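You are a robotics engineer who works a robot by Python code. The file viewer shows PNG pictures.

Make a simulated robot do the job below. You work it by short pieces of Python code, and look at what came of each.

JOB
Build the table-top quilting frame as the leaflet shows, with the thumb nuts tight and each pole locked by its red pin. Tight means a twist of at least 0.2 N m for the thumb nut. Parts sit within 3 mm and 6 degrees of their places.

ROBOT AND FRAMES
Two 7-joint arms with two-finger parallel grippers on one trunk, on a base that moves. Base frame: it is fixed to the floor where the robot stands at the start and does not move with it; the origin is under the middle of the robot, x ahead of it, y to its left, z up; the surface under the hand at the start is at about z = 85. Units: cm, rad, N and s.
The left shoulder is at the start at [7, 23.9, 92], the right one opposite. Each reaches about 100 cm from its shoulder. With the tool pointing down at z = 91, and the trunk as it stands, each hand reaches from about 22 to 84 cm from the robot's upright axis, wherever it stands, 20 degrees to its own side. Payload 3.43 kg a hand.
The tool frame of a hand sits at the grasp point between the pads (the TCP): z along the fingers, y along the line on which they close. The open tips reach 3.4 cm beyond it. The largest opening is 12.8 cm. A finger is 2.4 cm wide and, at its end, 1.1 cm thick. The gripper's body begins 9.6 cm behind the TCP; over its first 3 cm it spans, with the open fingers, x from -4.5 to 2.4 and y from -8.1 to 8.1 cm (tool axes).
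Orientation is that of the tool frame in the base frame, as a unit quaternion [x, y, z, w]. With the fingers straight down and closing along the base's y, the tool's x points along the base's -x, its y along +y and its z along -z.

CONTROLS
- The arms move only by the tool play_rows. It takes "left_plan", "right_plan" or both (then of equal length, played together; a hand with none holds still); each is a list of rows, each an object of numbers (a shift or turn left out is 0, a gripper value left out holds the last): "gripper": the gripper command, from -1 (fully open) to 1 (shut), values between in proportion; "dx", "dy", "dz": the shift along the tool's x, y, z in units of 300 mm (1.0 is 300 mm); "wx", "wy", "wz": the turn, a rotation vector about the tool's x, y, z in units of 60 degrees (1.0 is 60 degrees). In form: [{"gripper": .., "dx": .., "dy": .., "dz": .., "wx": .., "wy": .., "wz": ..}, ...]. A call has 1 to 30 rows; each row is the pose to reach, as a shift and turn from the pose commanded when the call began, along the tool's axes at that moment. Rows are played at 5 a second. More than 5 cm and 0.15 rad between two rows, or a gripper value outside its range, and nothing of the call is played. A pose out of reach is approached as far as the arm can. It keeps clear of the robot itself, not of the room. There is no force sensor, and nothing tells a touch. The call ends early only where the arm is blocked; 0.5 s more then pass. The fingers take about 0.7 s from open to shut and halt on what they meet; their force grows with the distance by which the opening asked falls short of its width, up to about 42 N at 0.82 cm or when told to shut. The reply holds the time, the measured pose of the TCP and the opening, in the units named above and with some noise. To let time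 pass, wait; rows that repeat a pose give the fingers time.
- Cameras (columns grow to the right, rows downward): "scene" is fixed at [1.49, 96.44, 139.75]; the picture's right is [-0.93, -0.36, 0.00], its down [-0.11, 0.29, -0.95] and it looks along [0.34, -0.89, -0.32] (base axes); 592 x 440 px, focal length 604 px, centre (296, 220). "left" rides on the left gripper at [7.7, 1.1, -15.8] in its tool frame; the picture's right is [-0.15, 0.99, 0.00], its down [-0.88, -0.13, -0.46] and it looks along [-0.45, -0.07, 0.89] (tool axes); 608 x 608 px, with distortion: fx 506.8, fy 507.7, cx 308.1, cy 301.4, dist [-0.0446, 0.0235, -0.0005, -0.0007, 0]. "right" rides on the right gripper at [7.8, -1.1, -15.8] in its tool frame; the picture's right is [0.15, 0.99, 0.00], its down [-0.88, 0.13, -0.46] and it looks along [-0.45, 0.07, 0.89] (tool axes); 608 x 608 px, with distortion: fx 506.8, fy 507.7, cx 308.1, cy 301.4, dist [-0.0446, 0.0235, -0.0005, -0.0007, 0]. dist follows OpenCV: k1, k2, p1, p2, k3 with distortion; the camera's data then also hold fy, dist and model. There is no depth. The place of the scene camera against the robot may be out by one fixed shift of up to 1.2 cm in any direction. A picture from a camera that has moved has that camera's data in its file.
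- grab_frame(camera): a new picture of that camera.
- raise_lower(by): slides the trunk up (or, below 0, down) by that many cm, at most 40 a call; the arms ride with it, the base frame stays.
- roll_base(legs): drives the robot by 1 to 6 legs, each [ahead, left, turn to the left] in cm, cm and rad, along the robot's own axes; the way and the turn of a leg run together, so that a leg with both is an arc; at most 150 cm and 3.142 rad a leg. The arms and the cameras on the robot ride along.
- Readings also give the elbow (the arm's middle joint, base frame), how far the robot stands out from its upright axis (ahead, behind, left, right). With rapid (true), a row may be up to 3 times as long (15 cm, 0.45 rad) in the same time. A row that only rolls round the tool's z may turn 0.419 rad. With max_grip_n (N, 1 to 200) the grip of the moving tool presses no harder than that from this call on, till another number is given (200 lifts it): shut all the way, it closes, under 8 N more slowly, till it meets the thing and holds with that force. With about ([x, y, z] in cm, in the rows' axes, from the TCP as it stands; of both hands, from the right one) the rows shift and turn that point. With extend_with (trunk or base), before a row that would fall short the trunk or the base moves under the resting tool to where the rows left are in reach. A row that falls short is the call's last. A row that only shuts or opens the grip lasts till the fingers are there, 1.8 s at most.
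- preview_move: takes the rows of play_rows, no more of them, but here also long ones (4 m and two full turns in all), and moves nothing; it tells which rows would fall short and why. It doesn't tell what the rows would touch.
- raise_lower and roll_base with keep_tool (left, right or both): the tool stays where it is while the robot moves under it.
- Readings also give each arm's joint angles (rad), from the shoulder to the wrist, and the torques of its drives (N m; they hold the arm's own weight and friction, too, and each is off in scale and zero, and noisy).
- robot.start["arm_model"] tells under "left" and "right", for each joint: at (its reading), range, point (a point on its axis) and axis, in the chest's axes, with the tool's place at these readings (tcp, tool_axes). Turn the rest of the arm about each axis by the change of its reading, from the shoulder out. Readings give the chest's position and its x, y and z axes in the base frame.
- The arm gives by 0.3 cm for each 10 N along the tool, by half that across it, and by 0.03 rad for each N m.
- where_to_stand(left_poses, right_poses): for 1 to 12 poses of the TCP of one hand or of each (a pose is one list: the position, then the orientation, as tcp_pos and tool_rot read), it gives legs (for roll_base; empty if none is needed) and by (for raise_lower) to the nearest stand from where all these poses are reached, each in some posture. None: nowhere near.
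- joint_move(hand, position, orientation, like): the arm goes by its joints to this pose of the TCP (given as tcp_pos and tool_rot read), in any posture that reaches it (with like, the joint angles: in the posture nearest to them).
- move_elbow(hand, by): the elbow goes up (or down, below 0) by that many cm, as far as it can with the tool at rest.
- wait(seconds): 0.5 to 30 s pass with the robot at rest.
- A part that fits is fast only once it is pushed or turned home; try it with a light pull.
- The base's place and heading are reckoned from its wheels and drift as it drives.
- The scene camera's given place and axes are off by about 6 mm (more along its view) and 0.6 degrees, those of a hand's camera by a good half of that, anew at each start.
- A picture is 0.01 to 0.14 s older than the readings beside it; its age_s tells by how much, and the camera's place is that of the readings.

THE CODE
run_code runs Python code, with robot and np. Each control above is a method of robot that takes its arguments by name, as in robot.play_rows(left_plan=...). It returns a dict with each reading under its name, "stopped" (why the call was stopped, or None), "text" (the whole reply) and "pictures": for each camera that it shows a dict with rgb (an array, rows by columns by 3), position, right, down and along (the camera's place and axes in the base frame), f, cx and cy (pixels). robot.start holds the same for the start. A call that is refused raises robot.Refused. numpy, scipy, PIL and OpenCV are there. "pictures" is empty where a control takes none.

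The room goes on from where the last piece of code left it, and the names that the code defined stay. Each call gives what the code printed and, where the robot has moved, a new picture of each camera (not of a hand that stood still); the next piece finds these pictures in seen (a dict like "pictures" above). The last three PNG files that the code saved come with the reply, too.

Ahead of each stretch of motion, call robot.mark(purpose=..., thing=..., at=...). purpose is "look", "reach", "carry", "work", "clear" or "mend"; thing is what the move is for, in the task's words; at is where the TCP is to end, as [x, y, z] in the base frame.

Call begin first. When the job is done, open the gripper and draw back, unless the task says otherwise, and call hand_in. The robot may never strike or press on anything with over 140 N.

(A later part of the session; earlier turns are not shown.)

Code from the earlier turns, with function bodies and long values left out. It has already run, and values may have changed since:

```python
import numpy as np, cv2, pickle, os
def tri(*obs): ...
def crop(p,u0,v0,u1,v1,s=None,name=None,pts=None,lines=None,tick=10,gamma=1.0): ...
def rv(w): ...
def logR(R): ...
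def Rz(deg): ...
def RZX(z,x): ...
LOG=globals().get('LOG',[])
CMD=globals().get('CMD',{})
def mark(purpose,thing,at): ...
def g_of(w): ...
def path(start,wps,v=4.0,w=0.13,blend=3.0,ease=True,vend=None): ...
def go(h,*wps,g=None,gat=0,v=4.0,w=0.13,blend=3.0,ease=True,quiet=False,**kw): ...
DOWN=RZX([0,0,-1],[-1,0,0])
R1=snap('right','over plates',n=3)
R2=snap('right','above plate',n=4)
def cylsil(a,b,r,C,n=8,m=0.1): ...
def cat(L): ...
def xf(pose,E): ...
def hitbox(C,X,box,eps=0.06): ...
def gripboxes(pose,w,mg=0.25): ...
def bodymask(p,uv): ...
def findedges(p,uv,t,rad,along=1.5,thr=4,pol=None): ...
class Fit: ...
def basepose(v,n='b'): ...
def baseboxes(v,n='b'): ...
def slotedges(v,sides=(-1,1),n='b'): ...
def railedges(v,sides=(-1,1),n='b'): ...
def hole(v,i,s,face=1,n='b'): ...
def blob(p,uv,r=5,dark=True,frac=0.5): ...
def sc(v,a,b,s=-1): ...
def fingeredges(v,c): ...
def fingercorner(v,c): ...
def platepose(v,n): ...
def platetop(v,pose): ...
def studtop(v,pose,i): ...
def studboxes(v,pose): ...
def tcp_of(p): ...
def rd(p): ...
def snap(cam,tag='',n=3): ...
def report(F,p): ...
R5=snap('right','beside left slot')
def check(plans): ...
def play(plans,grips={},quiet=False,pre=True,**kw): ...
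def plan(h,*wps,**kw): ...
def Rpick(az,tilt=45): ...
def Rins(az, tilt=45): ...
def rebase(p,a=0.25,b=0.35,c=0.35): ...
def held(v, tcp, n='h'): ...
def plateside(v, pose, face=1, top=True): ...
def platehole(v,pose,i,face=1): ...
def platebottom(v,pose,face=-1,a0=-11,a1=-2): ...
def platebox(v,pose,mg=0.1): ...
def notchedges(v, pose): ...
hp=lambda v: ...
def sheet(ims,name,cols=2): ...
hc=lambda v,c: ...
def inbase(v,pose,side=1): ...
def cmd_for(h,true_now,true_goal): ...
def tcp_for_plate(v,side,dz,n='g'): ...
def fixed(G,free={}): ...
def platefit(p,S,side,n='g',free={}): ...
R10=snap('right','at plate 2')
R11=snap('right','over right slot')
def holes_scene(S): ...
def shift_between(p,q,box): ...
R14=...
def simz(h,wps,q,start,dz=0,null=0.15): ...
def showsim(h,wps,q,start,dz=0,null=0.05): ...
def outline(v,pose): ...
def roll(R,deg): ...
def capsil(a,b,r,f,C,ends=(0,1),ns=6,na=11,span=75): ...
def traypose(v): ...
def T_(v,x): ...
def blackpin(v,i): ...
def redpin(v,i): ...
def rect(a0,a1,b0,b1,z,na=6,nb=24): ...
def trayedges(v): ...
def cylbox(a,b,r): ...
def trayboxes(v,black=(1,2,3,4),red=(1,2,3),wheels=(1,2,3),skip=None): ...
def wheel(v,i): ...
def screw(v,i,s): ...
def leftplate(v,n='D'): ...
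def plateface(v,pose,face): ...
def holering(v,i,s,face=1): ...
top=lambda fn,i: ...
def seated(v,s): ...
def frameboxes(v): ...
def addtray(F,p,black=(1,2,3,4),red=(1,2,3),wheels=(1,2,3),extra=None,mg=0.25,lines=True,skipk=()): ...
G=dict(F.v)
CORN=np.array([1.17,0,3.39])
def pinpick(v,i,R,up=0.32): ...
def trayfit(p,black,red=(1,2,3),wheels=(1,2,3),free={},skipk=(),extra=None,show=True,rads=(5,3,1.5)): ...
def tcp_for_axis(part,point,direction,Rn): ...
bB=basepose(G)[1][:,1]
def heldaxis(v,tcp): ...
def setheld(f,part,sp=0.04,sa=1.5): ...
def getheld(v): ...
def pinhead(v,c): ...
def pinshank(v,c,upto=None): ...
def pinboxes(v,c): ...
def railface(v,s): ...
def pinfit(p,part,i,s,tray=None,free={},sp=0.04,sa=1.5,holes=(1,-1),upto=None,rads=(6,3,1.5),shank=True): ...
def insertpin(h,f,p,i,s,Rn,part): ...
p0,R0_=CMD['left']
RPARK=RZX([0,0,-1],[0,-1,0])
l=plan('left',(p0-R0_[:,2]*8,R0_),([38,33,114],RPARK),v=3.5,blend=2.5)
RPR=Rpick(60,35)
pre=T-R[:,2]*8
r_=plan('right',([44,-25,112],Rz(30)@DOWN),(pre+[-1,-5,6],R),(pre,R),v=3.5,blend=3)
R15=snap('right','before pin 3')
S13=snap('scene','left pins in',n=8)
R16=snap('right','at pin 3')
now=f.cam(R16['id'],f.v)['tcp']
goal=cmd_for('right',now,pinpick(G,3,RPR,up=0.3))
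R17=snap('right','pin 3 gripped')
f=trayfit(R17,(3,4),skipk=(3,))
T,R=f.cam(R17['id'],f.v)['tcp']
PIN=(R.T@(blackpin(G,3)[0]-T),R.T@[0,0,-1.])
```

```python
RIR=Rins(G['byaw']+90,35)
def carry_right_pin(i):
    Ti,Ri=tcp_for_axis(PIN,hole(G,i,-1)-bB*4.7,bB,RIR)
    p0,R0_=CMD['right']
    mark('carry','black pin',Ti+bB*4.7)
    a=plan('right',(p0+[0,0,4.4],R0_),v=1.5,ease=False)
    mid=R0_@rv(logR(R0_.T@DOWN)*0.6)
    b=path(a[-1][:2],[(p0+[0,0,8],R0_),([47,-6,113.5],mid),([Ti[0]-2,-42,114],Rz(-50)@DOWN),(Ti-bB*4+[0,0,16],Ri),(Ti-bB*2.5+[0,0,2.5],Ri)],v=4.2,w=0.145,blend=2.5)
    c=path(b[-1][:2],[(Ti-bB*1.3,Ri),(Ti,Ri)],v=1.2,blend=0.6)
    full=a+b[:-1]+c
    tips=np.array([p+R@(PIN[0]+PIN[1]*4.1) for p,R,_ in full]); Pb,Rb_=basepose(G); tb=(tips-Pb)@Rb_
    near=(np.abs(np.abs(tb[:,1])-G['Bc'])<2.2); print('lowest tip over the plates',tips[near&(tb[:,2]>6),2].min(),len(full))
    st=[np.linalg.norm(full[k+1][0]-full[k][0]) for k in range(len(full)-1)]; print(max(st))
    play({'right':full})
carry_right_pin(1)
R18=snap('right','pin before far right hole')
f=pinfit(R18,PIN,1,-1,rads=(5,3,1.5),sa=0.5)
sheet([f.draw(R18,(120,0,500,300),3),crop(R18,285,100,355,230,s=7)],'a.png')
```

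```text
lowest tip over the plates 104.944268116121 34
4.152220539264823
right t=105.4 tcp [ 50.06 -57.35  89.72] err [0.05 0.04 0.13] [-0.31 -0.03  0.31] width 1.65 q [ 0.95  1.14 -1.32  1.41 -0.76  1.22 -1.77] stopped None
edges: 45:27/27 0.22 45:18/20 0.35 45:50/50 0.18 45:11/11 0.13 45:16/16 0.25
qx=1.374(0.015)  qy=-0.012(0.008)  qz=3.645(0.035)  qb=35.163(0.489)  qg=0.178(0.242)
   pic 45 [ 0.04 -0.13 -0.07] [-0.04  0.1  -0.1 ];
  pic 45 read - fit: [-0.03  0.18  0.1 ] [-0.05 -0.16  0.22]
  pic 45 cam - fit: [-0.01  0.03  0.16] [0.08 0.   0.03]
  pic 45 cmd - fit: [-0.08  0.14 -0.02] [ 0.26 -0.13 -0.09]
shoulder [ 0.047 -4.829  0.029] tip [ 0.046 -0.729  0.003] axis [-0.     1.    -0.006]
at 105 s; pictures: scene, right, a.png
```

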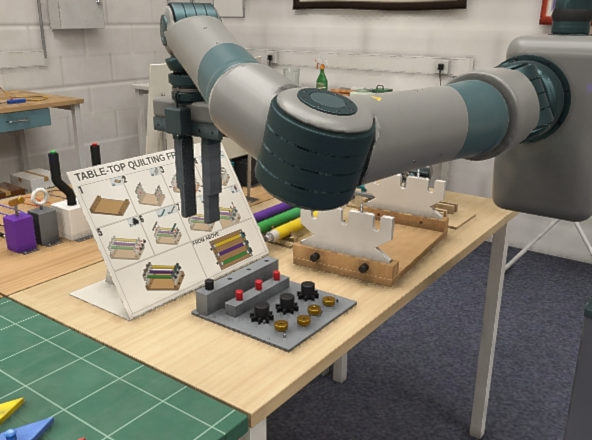

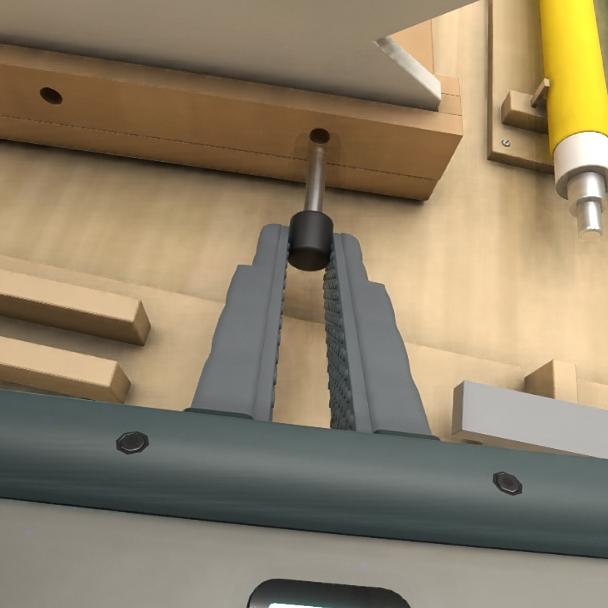

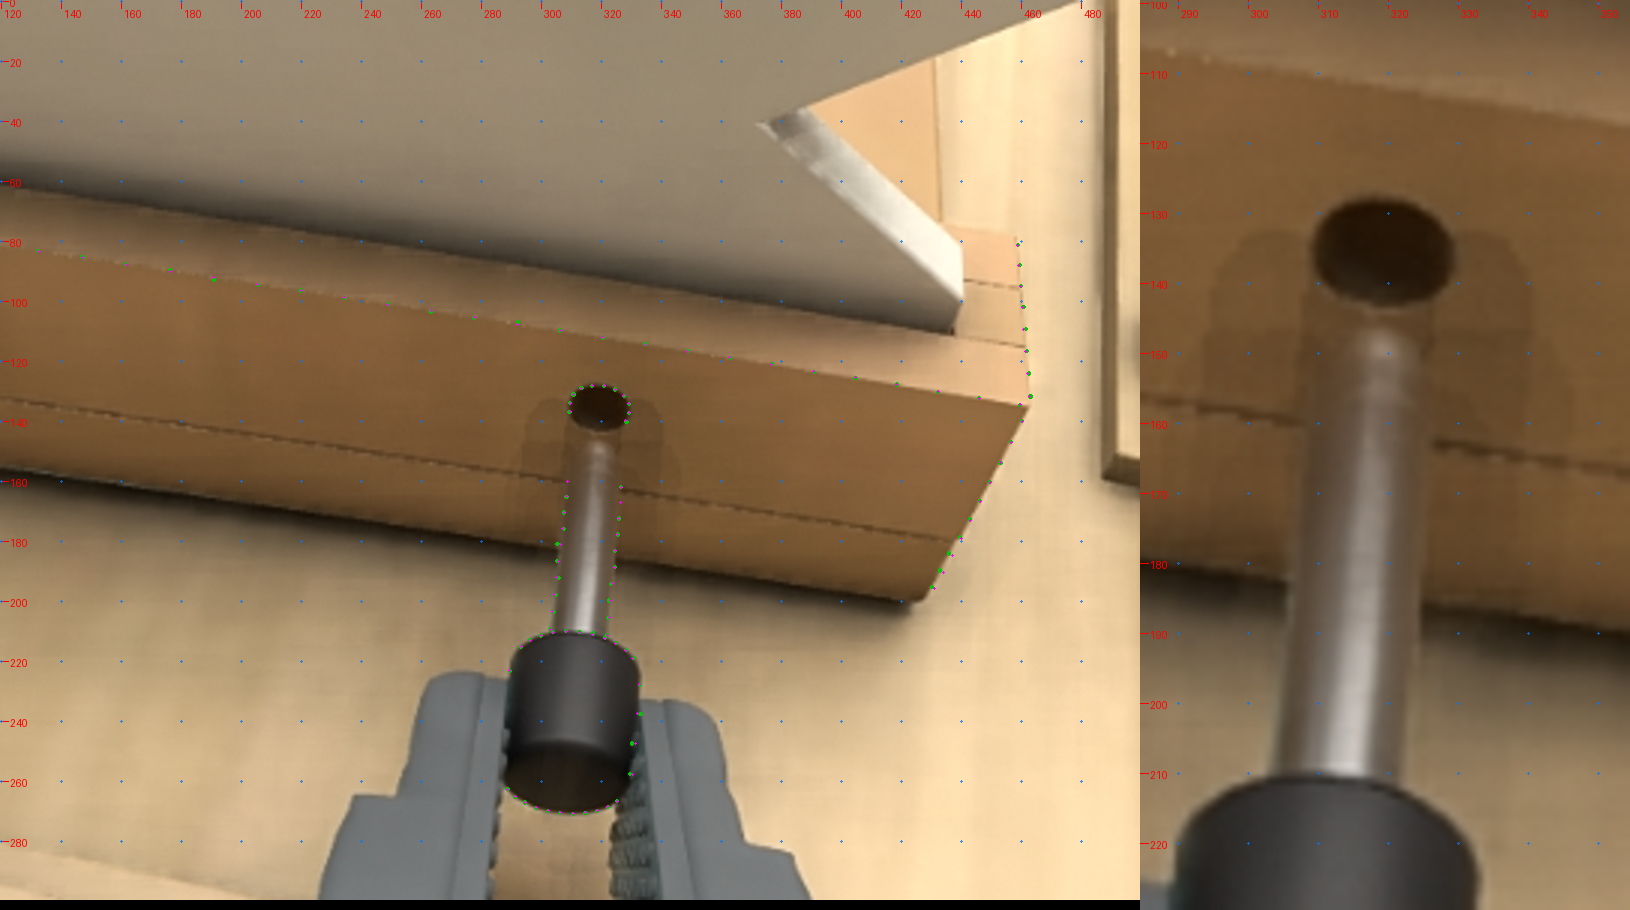

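```python
res=insertpin('right',f,R18,1,-1,RIR,PIN)
S14=snap('scene','',n=6); print(shift_between(S13,S14,(290,235,452,290)))
sheet([crop(R18,540,120,608,250,s=8),crop(LOG[-3],530,160,608,300,s=8),crop(res[0],520,190,608,330,s=8)],'a.png',3)
```

```text
right t=107.0 tcp [ 49.82 -54.71  89.57] err [0.08 0.07 0.02] [0.12 0.15 0.16] width 1.65 q [ 0.94  1.13 -1.32  1.47 -0.77  1.16 -1.73] stopped None
edges: 46:27/27 0.17 46:49/49 0.16 46:1/1 0.05 46:16/16 0.20
qx=1.372(0.017)  qy=-0.012(0.014)  qz=3.645(0.035)  qb=35.102(0.930)  qg=0.214(0.639)
   pic 46 [ 0.02 -0.02 -0.02] [-0.02  0.   -0.11];
  pic 46 read - fit: [0.06 0.07 0.02] [-0.   -0.04  0.1 ]
  pic 46 cam - fit: [-0.14 -0.02  0.07] [0.13 0.13 0.19]
  pic 46 cmd - fit: [-0.02 -0.   -0.01] [-0.12 -0.19 -0.06]
shoulder [-0.049 -2.046  0.009] tip [-0.04   2.054  0.026] axis [0.002 1.    0.004]
right t=108.3 tcp [ 49.49 -52.65  89.61] err [-0.06 -0.11  0.06] [0.12 0.15 0.16] width 1.65 q [ 0.94  1.12 -1.32  1.52 -0.79  1.12 -1.69] stopped None
edges: 47:27/27 0.30 47:47/47 0.23 47:0/0 0.00 47:11/11 0.17
qx=1.375(0.017)  qy=0.003(0.015)  qz=3.655(0.036)  qb=35.261(0.940)  qg=0.304(0.652)
   pic 47 [ 0.09 -0.08 -0.07] [-0.04 -0.02 -0.12];
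  pic 47 read - fit: [-0.13  0.08  0.09] [0.03 0.01 0.16]
  pic 47 cam - fit: [-0.07 -0.1   0.1 ] [0.13 0.09 0.1 ]
  pic 47 cmd - fit: [-0.07  0.19  0.03] [-0.09 -0.14  0.  ]
shoulder [ 0.008  0.011 -0.033] tip [ 0.028  4.111 -0.007] axis [0.005 1.    0.006]
(array([-0.077,  0.074], dtype=float32), 0.9827130437865647)
at 108 s; pictures: scene, right, a.png
```

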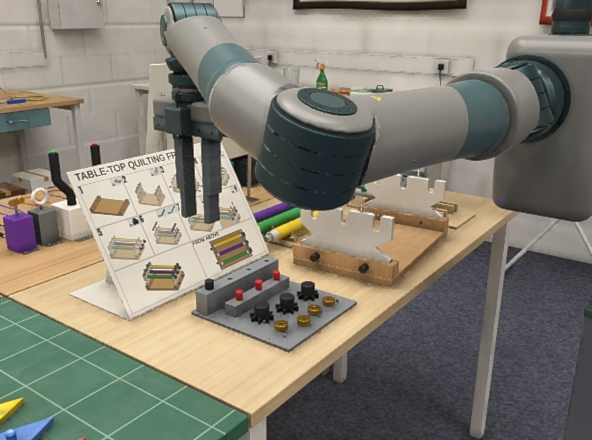

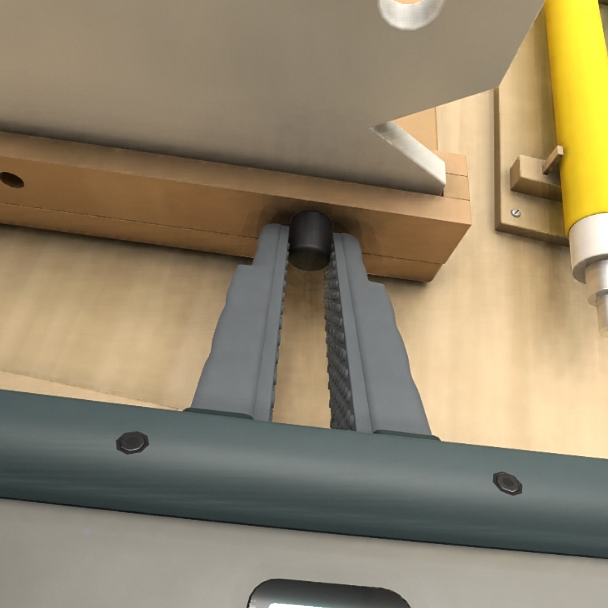

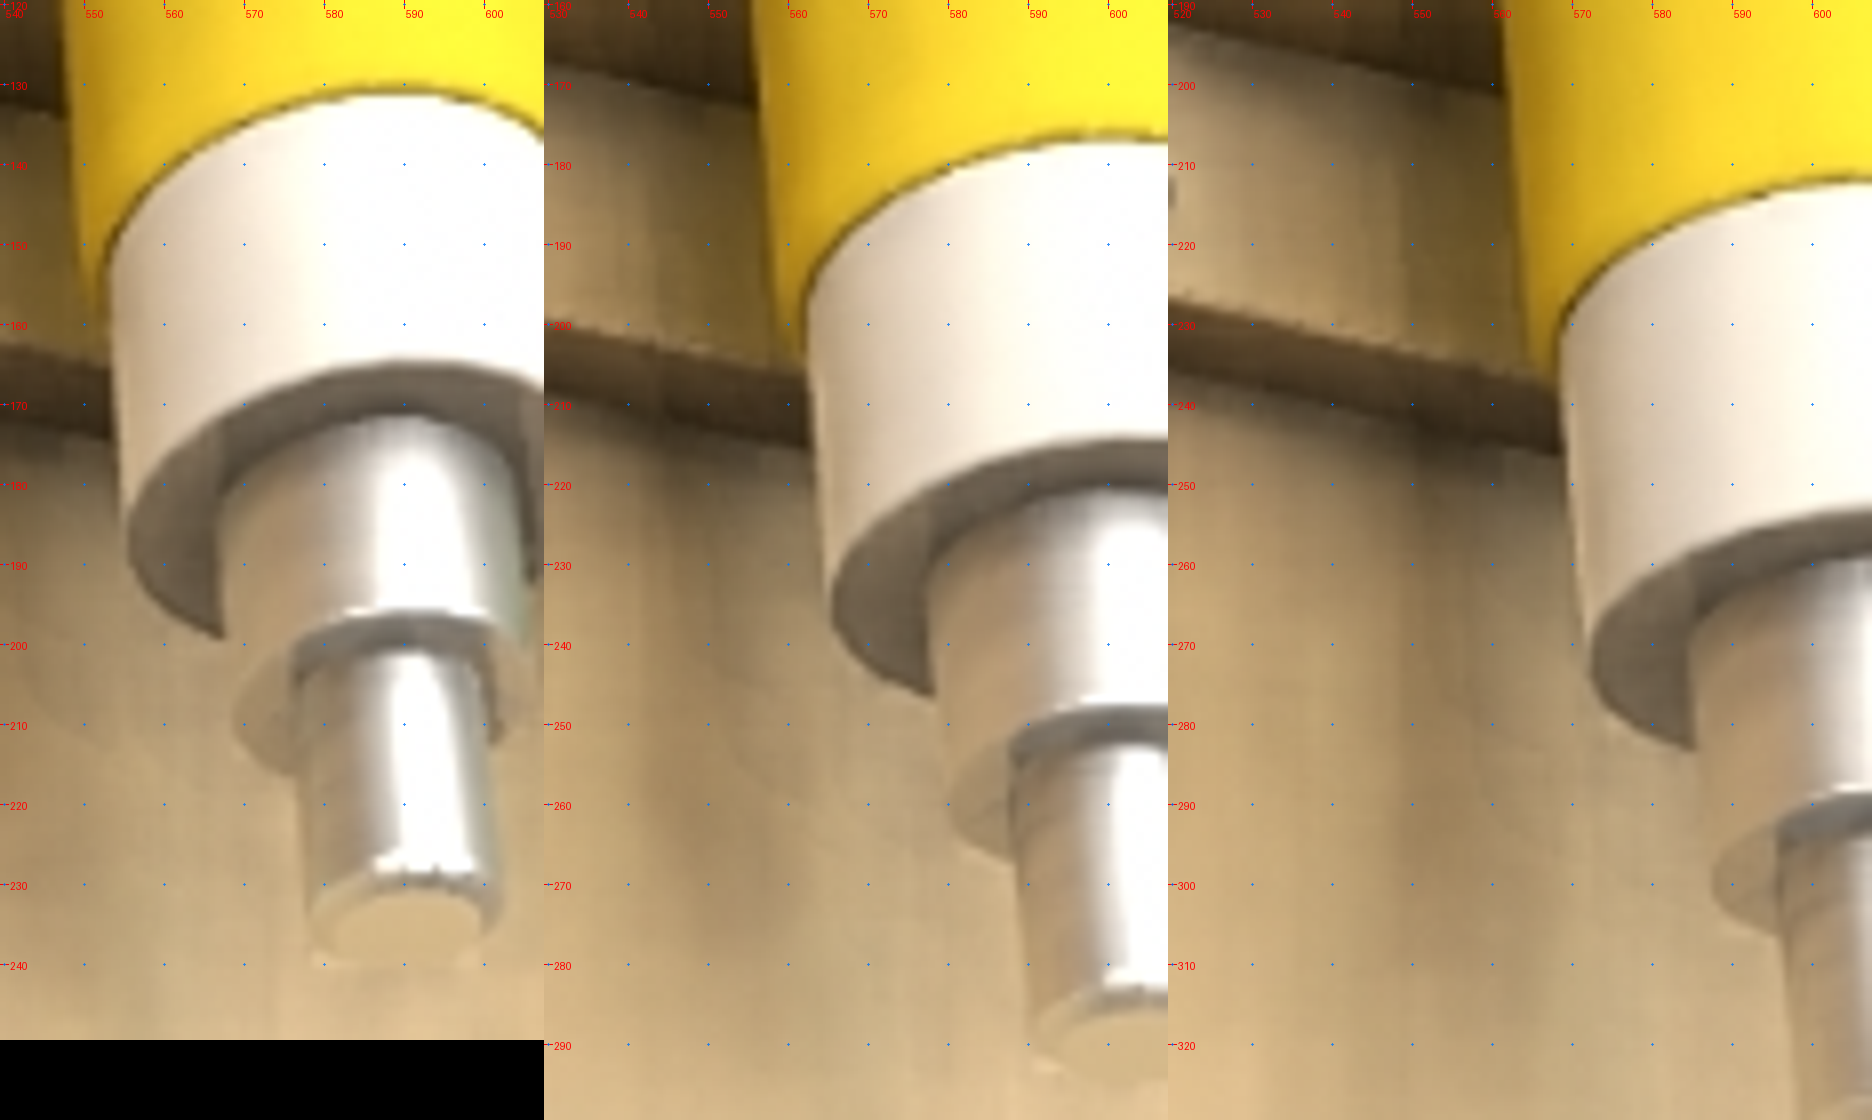

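```python
p0,R0_=CMD['right']
mark('clear','black pin',p0-R0_[:,2]*5)
play({'right':[(p0-bB*0.2,R0_)]*2},{'right':[g_of(3.6)]},quiet=True)
RPR=Rpick(68,35); T,R=pinpick(G,4,RPR,up=0.3); T=T+[0.03,0.09,0.08]; mid=RPR@rv(logR(RPR.T@DOWN)*0.6)
go('right',(p0-R0_[:,2]*3,R0_),v=2,ease=False,quiet=True)
mark('reach','black pin',T)
go('right',(p0-R0_[:,2]*5+[0,0,2],R0_),(p0-bB*6+[0,0,17],R0_),([47,-44,113],Rz(-50)@DOWN),([47,-4,111],mid),(T-R[:,2]*8,R),(T,R),v=4.2,w=0.145,blend=2.5)
R19=snap('right','at pin 4')
f=trayfit(R19,(4,))
T,R=f.cam(R19['id'],f.v)['tcp']; print('pin shoulder in tool',R.T@(blackpin(G,4)[0]-T),'axis',R.T@[0,0,-1],'wanted',CORN+0.3*R.T@[0,0,-1])
```

```text
right t=117.2 tcp [50.58 17.64 93.69] err [-0.03  0.05 -0.18] [-0.27  0.04 -0.04] width 3.6 q [ 1.33 -0.3  -1.68  1.24 -2.05  0.91 -2.66] stopped None
edges: 49:57/58 0.15 49:34/34 0.15 49:0/0 0.00 49:5/5 0.37 49:34/34 0.17

   pic 49 [ 0.06 -0.1  -0.05] [ 0.16 -0.06 -0.07];
  pic 49 read - fit: [-0.14  0.15 -0.03] [-0.18  0.11  0.07]
  pic 49 cam - fit: [0.13 0.03 0.04] [-0.25  0.    0.05]
  pic 49 cmd - fit: [-0.11  0.1   0.15] [0.1  0.06 0.1 ]
pin shoulder in tool [1.332 0.141 3.554] axis [0.573 0.002 0.82 ] wanted [1.342 0.001 3.636]
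at 117 s; pictures: scene, right
```

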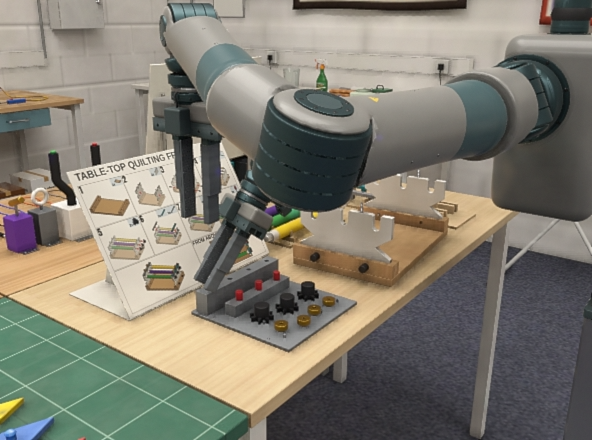

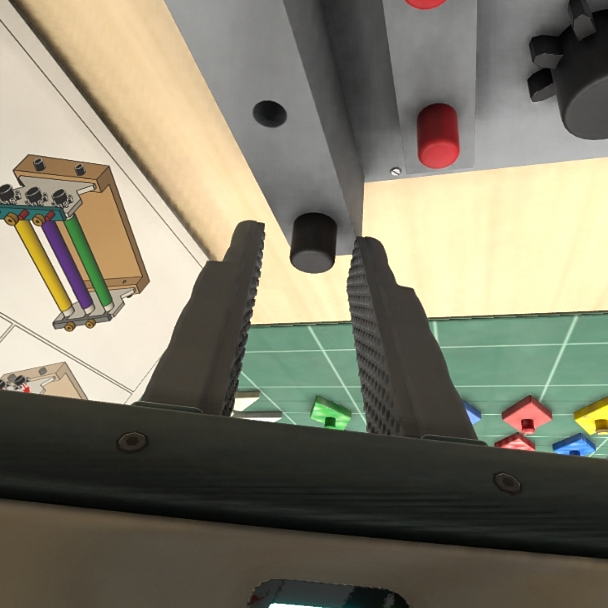

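```python
now=f.cam(R19['id'],f.v)['tcp']; goal=cmd_for('right',now,pinpick(G,4,RPR,up=0.28))
play({'right':[goal,goal,goal]},{'right':[None,1.0]})
R20=snap('right','pin 4 gripped')
f=trayfit(R20,(4,),skipk=(4,))
T,R=f.cam(R20['id'],f.v)['tcp']; PIN=(R.T@(blackpin(G,4)[0]-T),R.T@[0,0,-1.]); print(PIN); PIN[0][1]=0
carry_right_pin(-1)
R21=snap('right','pin before near right hole')
f=pinfit(R21,PIN,-1,-1,rads=(5,3,1.5),sa=0.5,holes=(-1,))
sheet([f.draw(R21,(120,0,500,300),3),crop(R21,285,100,355,230,s=7)],'a.png')
```

```text
right t=118.5 tcp [50.57 17.62 93.87] err [ 0.09  0.03 -0.05] [-0.37 -0.02 -0.14] width 1.62 q [ 1.33 -0.3  -1.66  1.25 -2.06  0.92 -2.66] stopped None
edges: 50:55/56 0.20 50:0/0 0.00 50:6/6 0.26 50:34/34 0.14

   pic 50 [-0.01 -0.13 -0.14] [ 0.13 -0.1  -0.01];
  pic 50 read - fit: [0.02 0.17 0.12] [-0.17  0.04 -0.  ]
  pic 50 cam - fit: [0.13 0.05 0.12] [-0.22  0.2  -0.04]
  pic 50 cmd - fit: [-0.07  0.14  0.17] [0.2  0.06 0.14]
(array([ 1.27 , -0.016,  3.634]), array([0.572, 0.001, 0.82 ]))
lowest tip over the plates 104.91598652428272 36
4.08757571128474
right t=127.4 tcp [ 38.05 -58.25  89.68] err [-0.01  0.11  0.06] [0.2  0.06 0.07] width 1.58 q [ 0.97  1.39 -1.55  1.73 -0.65  1.03 -1.9 ] stopped None
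edges: 51:24/24 0.19 51:14/20 0.41 51:49/49 0.13 51:10/10 0.28
qx=1.277(0.016)  qy=0.010(0.009)  qz=3.626(0.035)  qb=34.836(0.490)  qg=0.751(0.329)
   pic 51 [ 0.15 -0.06  0.05] [-0.    0.1  -0.07];
  pic 51 read - fit: [-0.15  0.13 -0.07] [ 0.   -0.11  0.12]
  pic 51 cam - fit: [-0.15 -0.03  0.07] [ 0.1  -0.05  0.  ]
  pic 51 cmd - fit: [-0.14  0.03 -0.12] [-0.2  -0.17  0.04]
shoulder [ 0.144 -4.736  0.146] tip [ 0.198 -0.637  0.157] axis [0.013 1.    0.003]
at 127 s; pictures: scene, right, a.png
```

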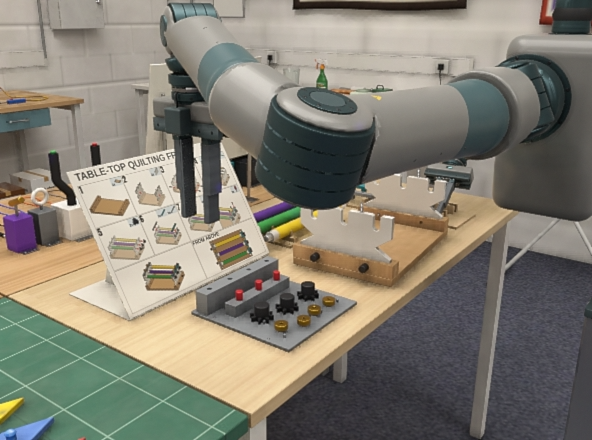

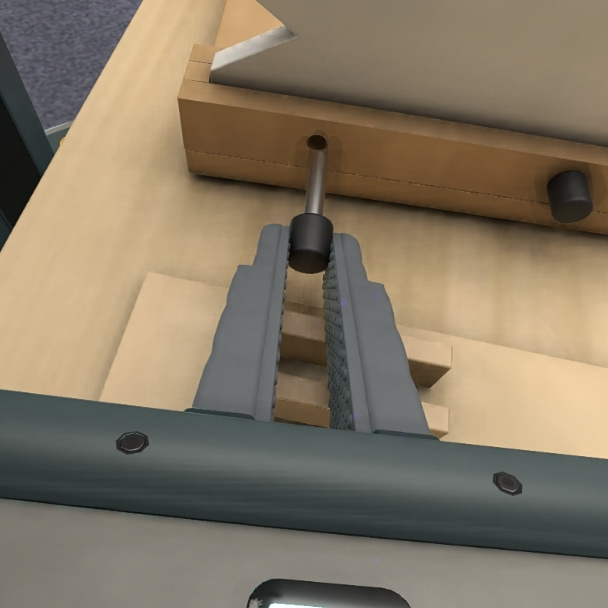

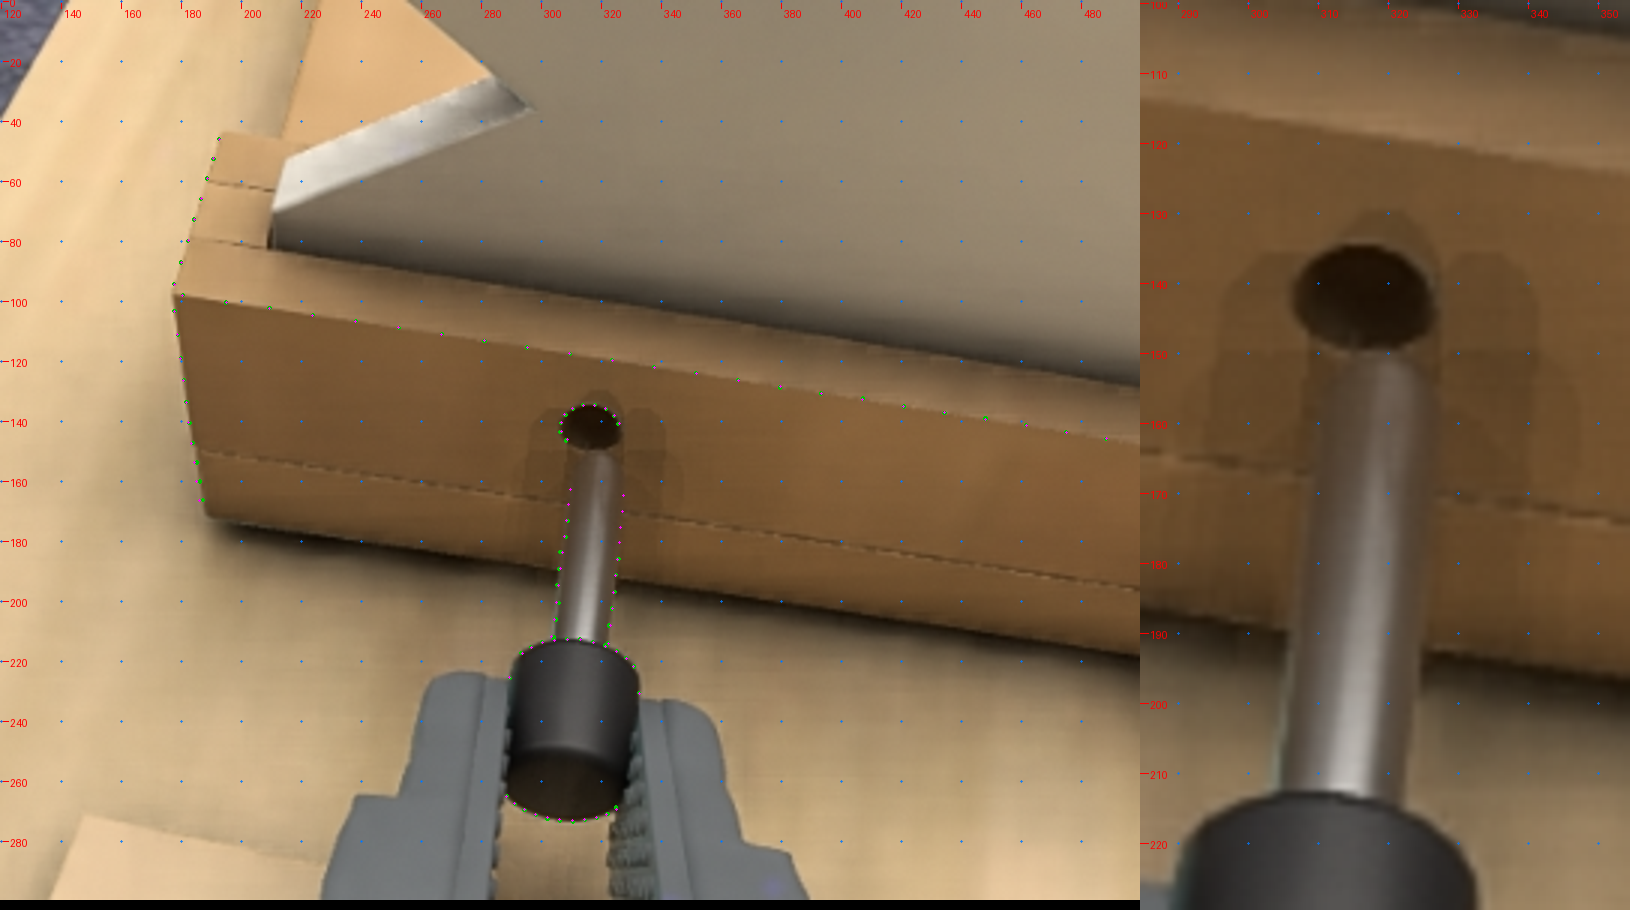

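```python
res=insertpin('right',f,R21,-1,-1,RIR,PIN)
S15=snap('scene','',n=6); print(shift_between(S13,S15,(290,235,420,290)))
```

```text
right t=129.2 tcp [ 37.74 -55.54  89.59] err [0.02 0.3  0.1 ] [-0.24  0.04  0.14] width 1.59 q [ 0.97  1.37 -1.55  1.79 -0.69  0.97 -1.84] stopped None
edges: 52:24/24 0.17 52:15/48 0.60 52:0/16 0.00 52:1/8 0.15
qx=1.239(0.017)  qy=-0.000(0.015)  qz=3.605(0.035)  qb=35.002(0.929)  qg=0.033(0.664)
   pic 52 [-0.06  0.    0.05] [-0.03  0.07  0.02];
  pic 52 read - fit: [ 0.07  0.18 -0.02] [-0.06 -0.15 -0.01]
  pic 52 cam - fit: [ 0.09 -0.13 -0.  ] [0.09 0.09 0.03]
  pic 52 cmd - fit: [ 0.05 -0.12 -0.12] [ 0.19 -0.19 -0.16]
shoulder [-0.195 -2.086 -0.042] tip [-0.226  2.014 -0.06 ] axis [-0.007  1.    -0.005]
right t=130.8 tcp [ 37.55 -53.51  89.54] err [0.02 0.05 0.05] [-0.15  0.17  0.11] width 1.59 q [ 0.96  1.36 -1.55  1.84 -0.72  0.92 -1.79] stopped None
edges: 53:24/24 0.22 53:15/47 0.35 53:0/14 0.00 53:0/0 0.00
qx=1.238(0.017)  qy=0.007(0.015)  qz=3.613(0.035)  qb=34.989(0.931)  qg=-0.064(0.666)
   pic 53 [ 0.1   0.   -0.04] [-0.05 -0.02  0.07];
  pic 53 read - fit: [-0.12  0.06  0.05] [-0.05  0.04 -0.02]
  pic 53 cam - fit: [-0.01 -0.13  0.05] [ 0.17  0.05 -0.13]
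  pic 53 cmd - fit: [-0.13  0.01  0.  ] [ 0.11 -0.13 -0.13]
shoulder [-0.016  0.062 -0.171] tip [-0.051  4.162 -0.185] axis [-0.008  1.    -0.004]
(array([-0.897,  0.677], dtype=float32), 0.9679078110187304)
at 131 s; pictures: scene, right
```

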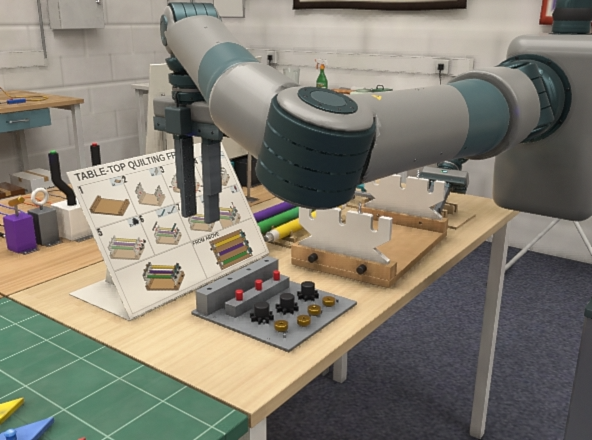

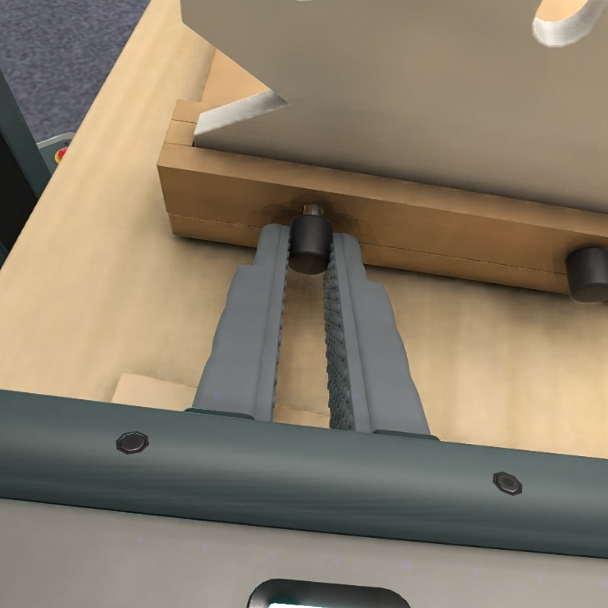

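```python
def basescene(f,S,occ=None,pins=True):
    # the left rail and the board as the scene camera sees them
    o=(lambda v,c:frameboxes(v)) if occ is None else (lambda v,c:frameboxes(v)+occ(v,c))
    f.edges(S,lambda v,c:railedges(v),o,sig=0.7)
    if pins:
        for i in(-1,1):
            def hd(v,c,i=i): h=hole(v,i,1); return capsil(h,h+basepose(v)[1][:,1]*1.82,v['kr'],0.15,c['position'],ns=3,na=7)
            f.edges(S,hd,sig=0.8,along=0.5)
for k,S in((52,None),(53,S15)):
    p=LOG[k]; f=fixed(G,dict(bu=0.5,bv=1.0,byaw=2)); f.pic(p,st=0.08,sr=0.002); setheld(f,PIN,0.05,0.5)
    f.v['bv']+=0.4; f.v['byaw']-=0.8
    f.edges(p,pinhead,sig=0.8,along=0.7,mg=0.0); f.edges(p,lambda v,c:railface(v,-1),pinboxes,sig=0.7,thr=3)
    if S is not None: basescene(f,S)
    f.solve(rads=(10,6,3,1.5))
    o,a=heldaxis(f.v,f.cam(k,f.v)['tcp']); Rb=basepose(f.v)[1]; print('shoulder',Rb.T@(o-hole(f.v,-1,-1)),'axis',Rb.T@a)
    if k==52: I52=f.draw(p,(120,60,608,320),2)
sheet([I52,f.draw(p,(120,60,608,320),2),f.draw(S15,(285,165,460,290),6),crop(p,280,180,345,280,s=8,gamma=0.7)],'a.png')
```

```text
edges: 52:24/24 0.17 52:48/48 0.14
bu=41.571(0.106)  bv=-29.795(0.111)  byaw=4.418(0.172)  qx=1.235(0.018)  qy=0.000(0.015)  qz=3.611(0.043)  qb=34.909(0.492)  qg=0.031(0.664)
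   pic 52 [ 0.   -0.   -0.01] [-0.03  0.02 -0.  ];
shoulder [ 0.125 -2.818 -0.108] axis [-0.014  1.    -0.006]
edges: 53:24/24 0.21 53:47/47 0.08 54:112/117 0.17 54:20/20 0.28 54:20/20 0.38
bu=41.705(0.026)  bv=-29.839(0.047)  byaw=4.497(0.072)  qx=1.234(0.019)  qy=0.007(0.015)  qz=3.621(0.043)  qb=34.906(0.492)  qg=-0.063(0.666)
   pic 53 [ 0.08 -0.02 -0.05] [-0.04 -0.02  0.03];
shoulder [ 0.05  -0.611 -0.189] axis [-0.013  1.    -0.005]
at 131 s; pictures: a.png
```

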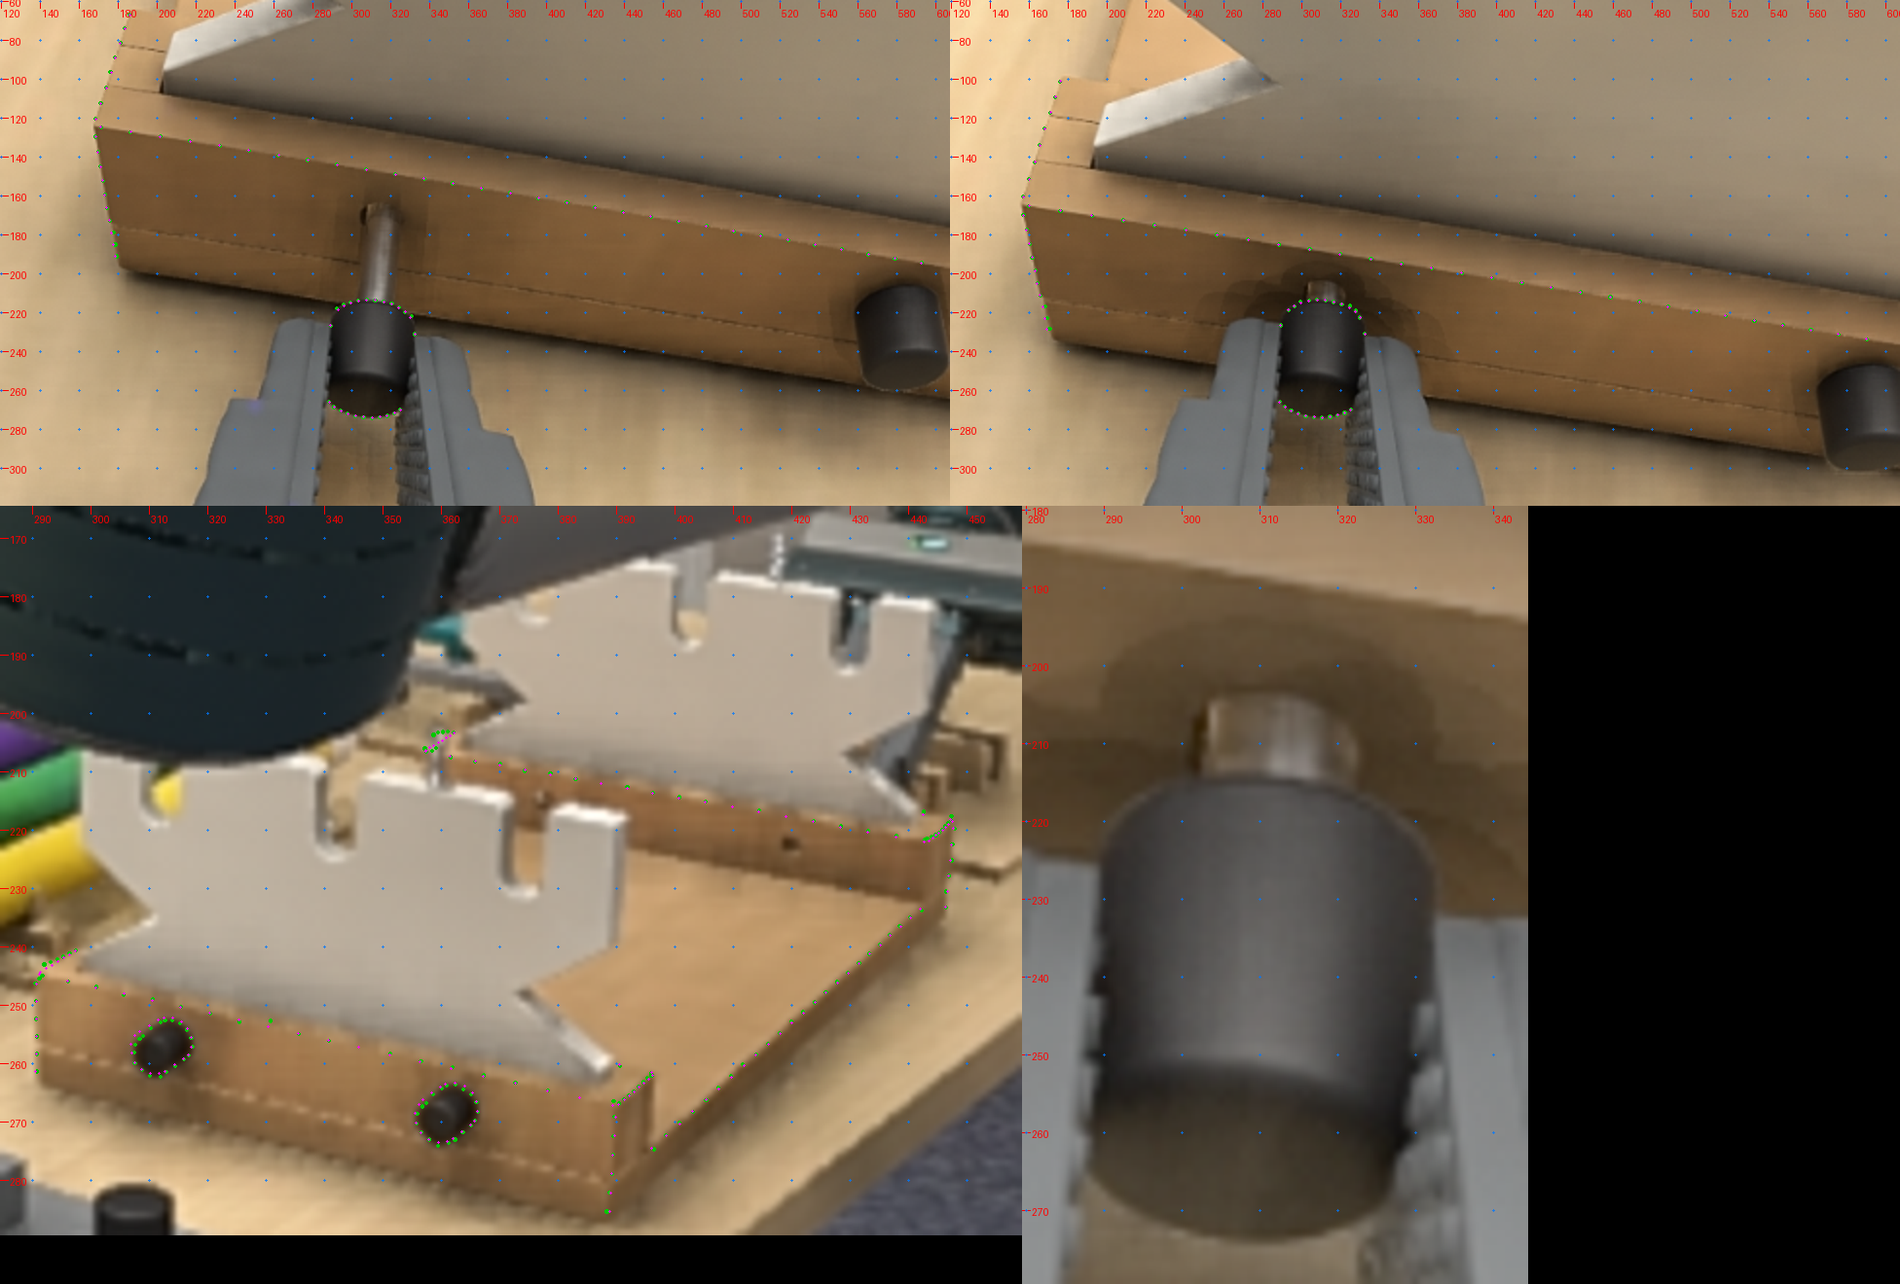

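```python
for k in('bu','bv','byaw'): G[k]=f.v[k]
bB=basepose(G)[1][:,1]; PIN=getheld(f.v)
p0,R0_=CMD['right']; go('right',(p0+bB*0.76+[0,0,0.05],R0_),v=0.35)
p=snap('right','pin 4 home'); S16=snap('scene','',n=6); print(shift_between(S15,S16,(290,235,420,290)))
f=fixed(G,dict(bu=0.1,bv=0.2,byaw=0.3)); f.pic(p,st=0.08,sr=0.002); setheld(f,PIN,0.05,0.5)
f.edges(p,pinhead,sig=0.8,along=0.7,mg=0.0); f.edges(p,lambda v,c:railface(v,-1),pinboxes,sig=0.7,thr=3); basescene(f,S16)
f.solve(rads=(5,3,1.5))
o,a=heldaxis(f.v,f.cam(p['id'],f.v)['tcp']); Rb=basepose(f.v)[1]; print('shoulder',Rb.T@(o-hole(f.v,-1,-1)),'axis',Rb.T@a)
sheet([f.draw(p,(120,60,608,340),2),crop(p,280,180,345,280,s=6,gamma=0.7)],'a.png')
```

```text
right t=131.8 tcp [ 37.57 -52.87  89.61] err [ 0.1  -0.06  0.07] [-0.15  0.17  0.11] width 1.59 q [ 0.96  1.35 -1.55  1.86 -0.73  0.91 -1.78] stopped None
(array([ 0.023, -0.037], dtype=float32), 0.996785727027256)
edges: 55:21/24 0.26 55:47/47 0.12 56:112/117 0.18 56:20/20 0.26 56:20/20 0.36
bu=41.696(0.025)  bv=-29.823(0.046)  byaw=4.509(0.071)  qx=1.240(0.021)  qy=0.015(0.017)  qz=3.633(0.044)  qb=34.957(0.496)  qg=-0.049(0.673)
   pic 55 [ 0.09 -0.05 -0.08] [-0.04 -0.03  0.05];
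shoulder [ 0.049  0.044 -0.195] axis [-0.014  1.    -0.004]
at 132 s; pictures: scene, right, a.png
```

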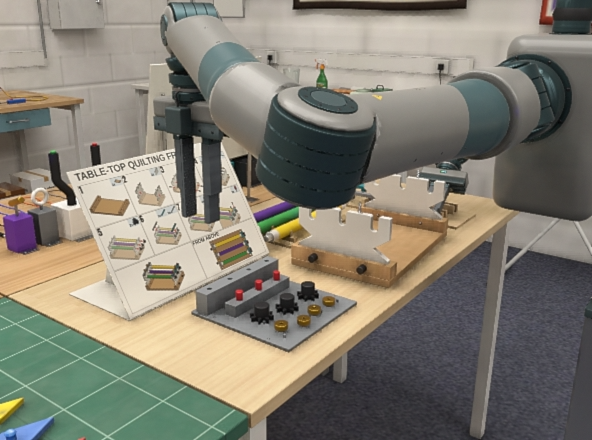

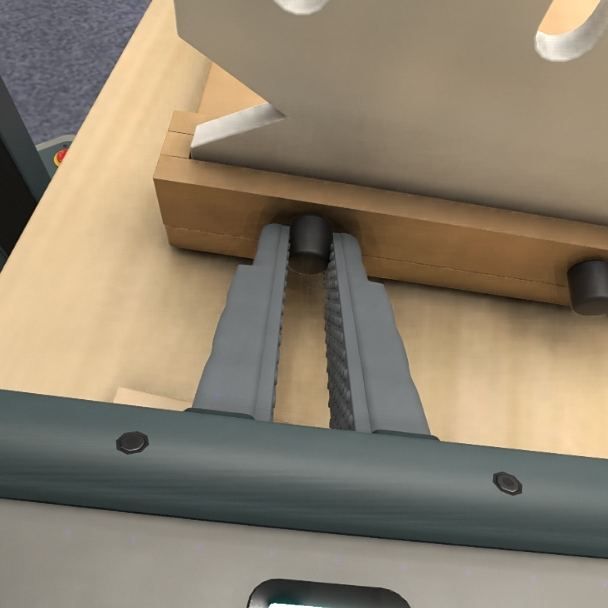

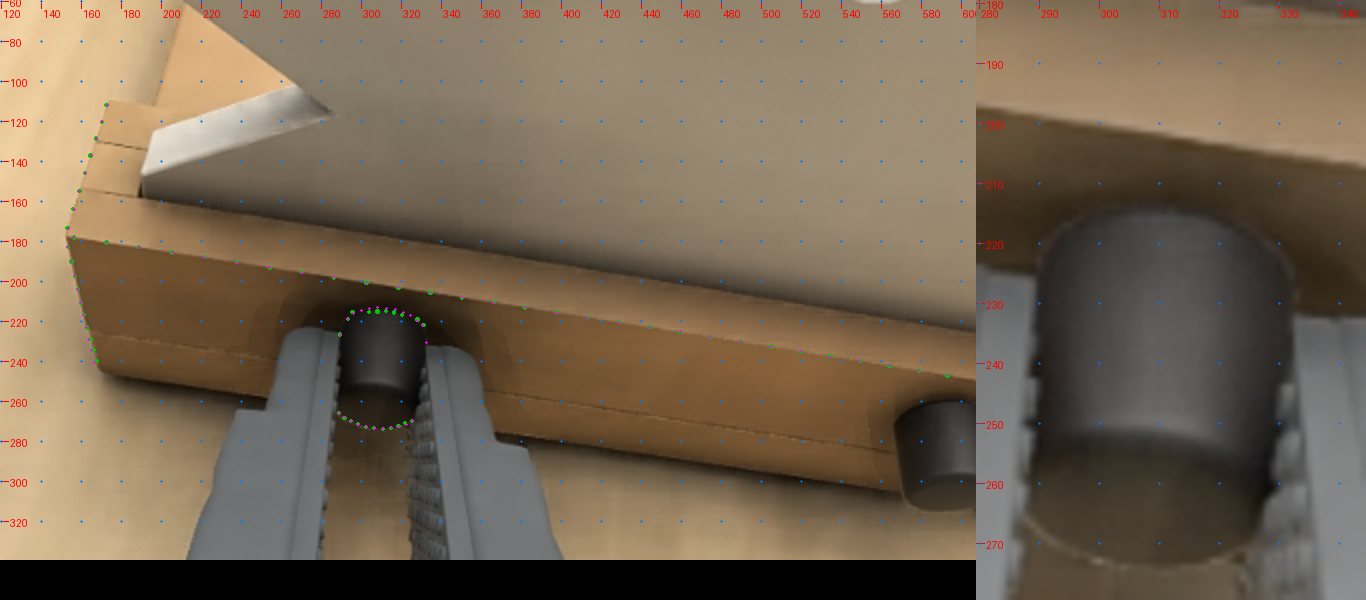

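```python
for k in('bu','bv','byaw'): G[k]=f.v[k]
bB=basepose(G)[1][:,1]
p0,R0_=CMD['right']
mark('clear','black pin',p0-R0_[:,2]*5)
play({'right':[(p0-bB*0.1,R0_)]*2},{'right':[g_of(4.4)]},quiet=True)
RPOLE=RZX([0,0,-1],[0,1,0])
go('right',(p0-R0_[:,2]*3,R0_),v=2,ease=False,quiet=True)
mark('reach','yellow pole',[62,-27,91])
go('right',(p0-R0_[:,2]*5+[0,0,2],R0_),(p0-bB*5+[3,0,17],R0_),([60,-31,114],RPOLE),v=4.2,w=0.14,blend=3)
R22=snap('right','above poles',n=4); S17=snap('scene','pins in',n=8)
crop(R22,0,0,608,460,s=3,name='a.png',tick=20)
```

```text
right t=136.9 tcp [ 59.95 -30.88 113.9 ] err [-0.05  0.12 -0.1 ] [-0.18  0.14  0.01] width 4.37 q [ 1.78  0.44 -1.61  1.57 -1.39  1.63 -0.44] stopped None
at 137 s; pictures: scene, right, a.png
```

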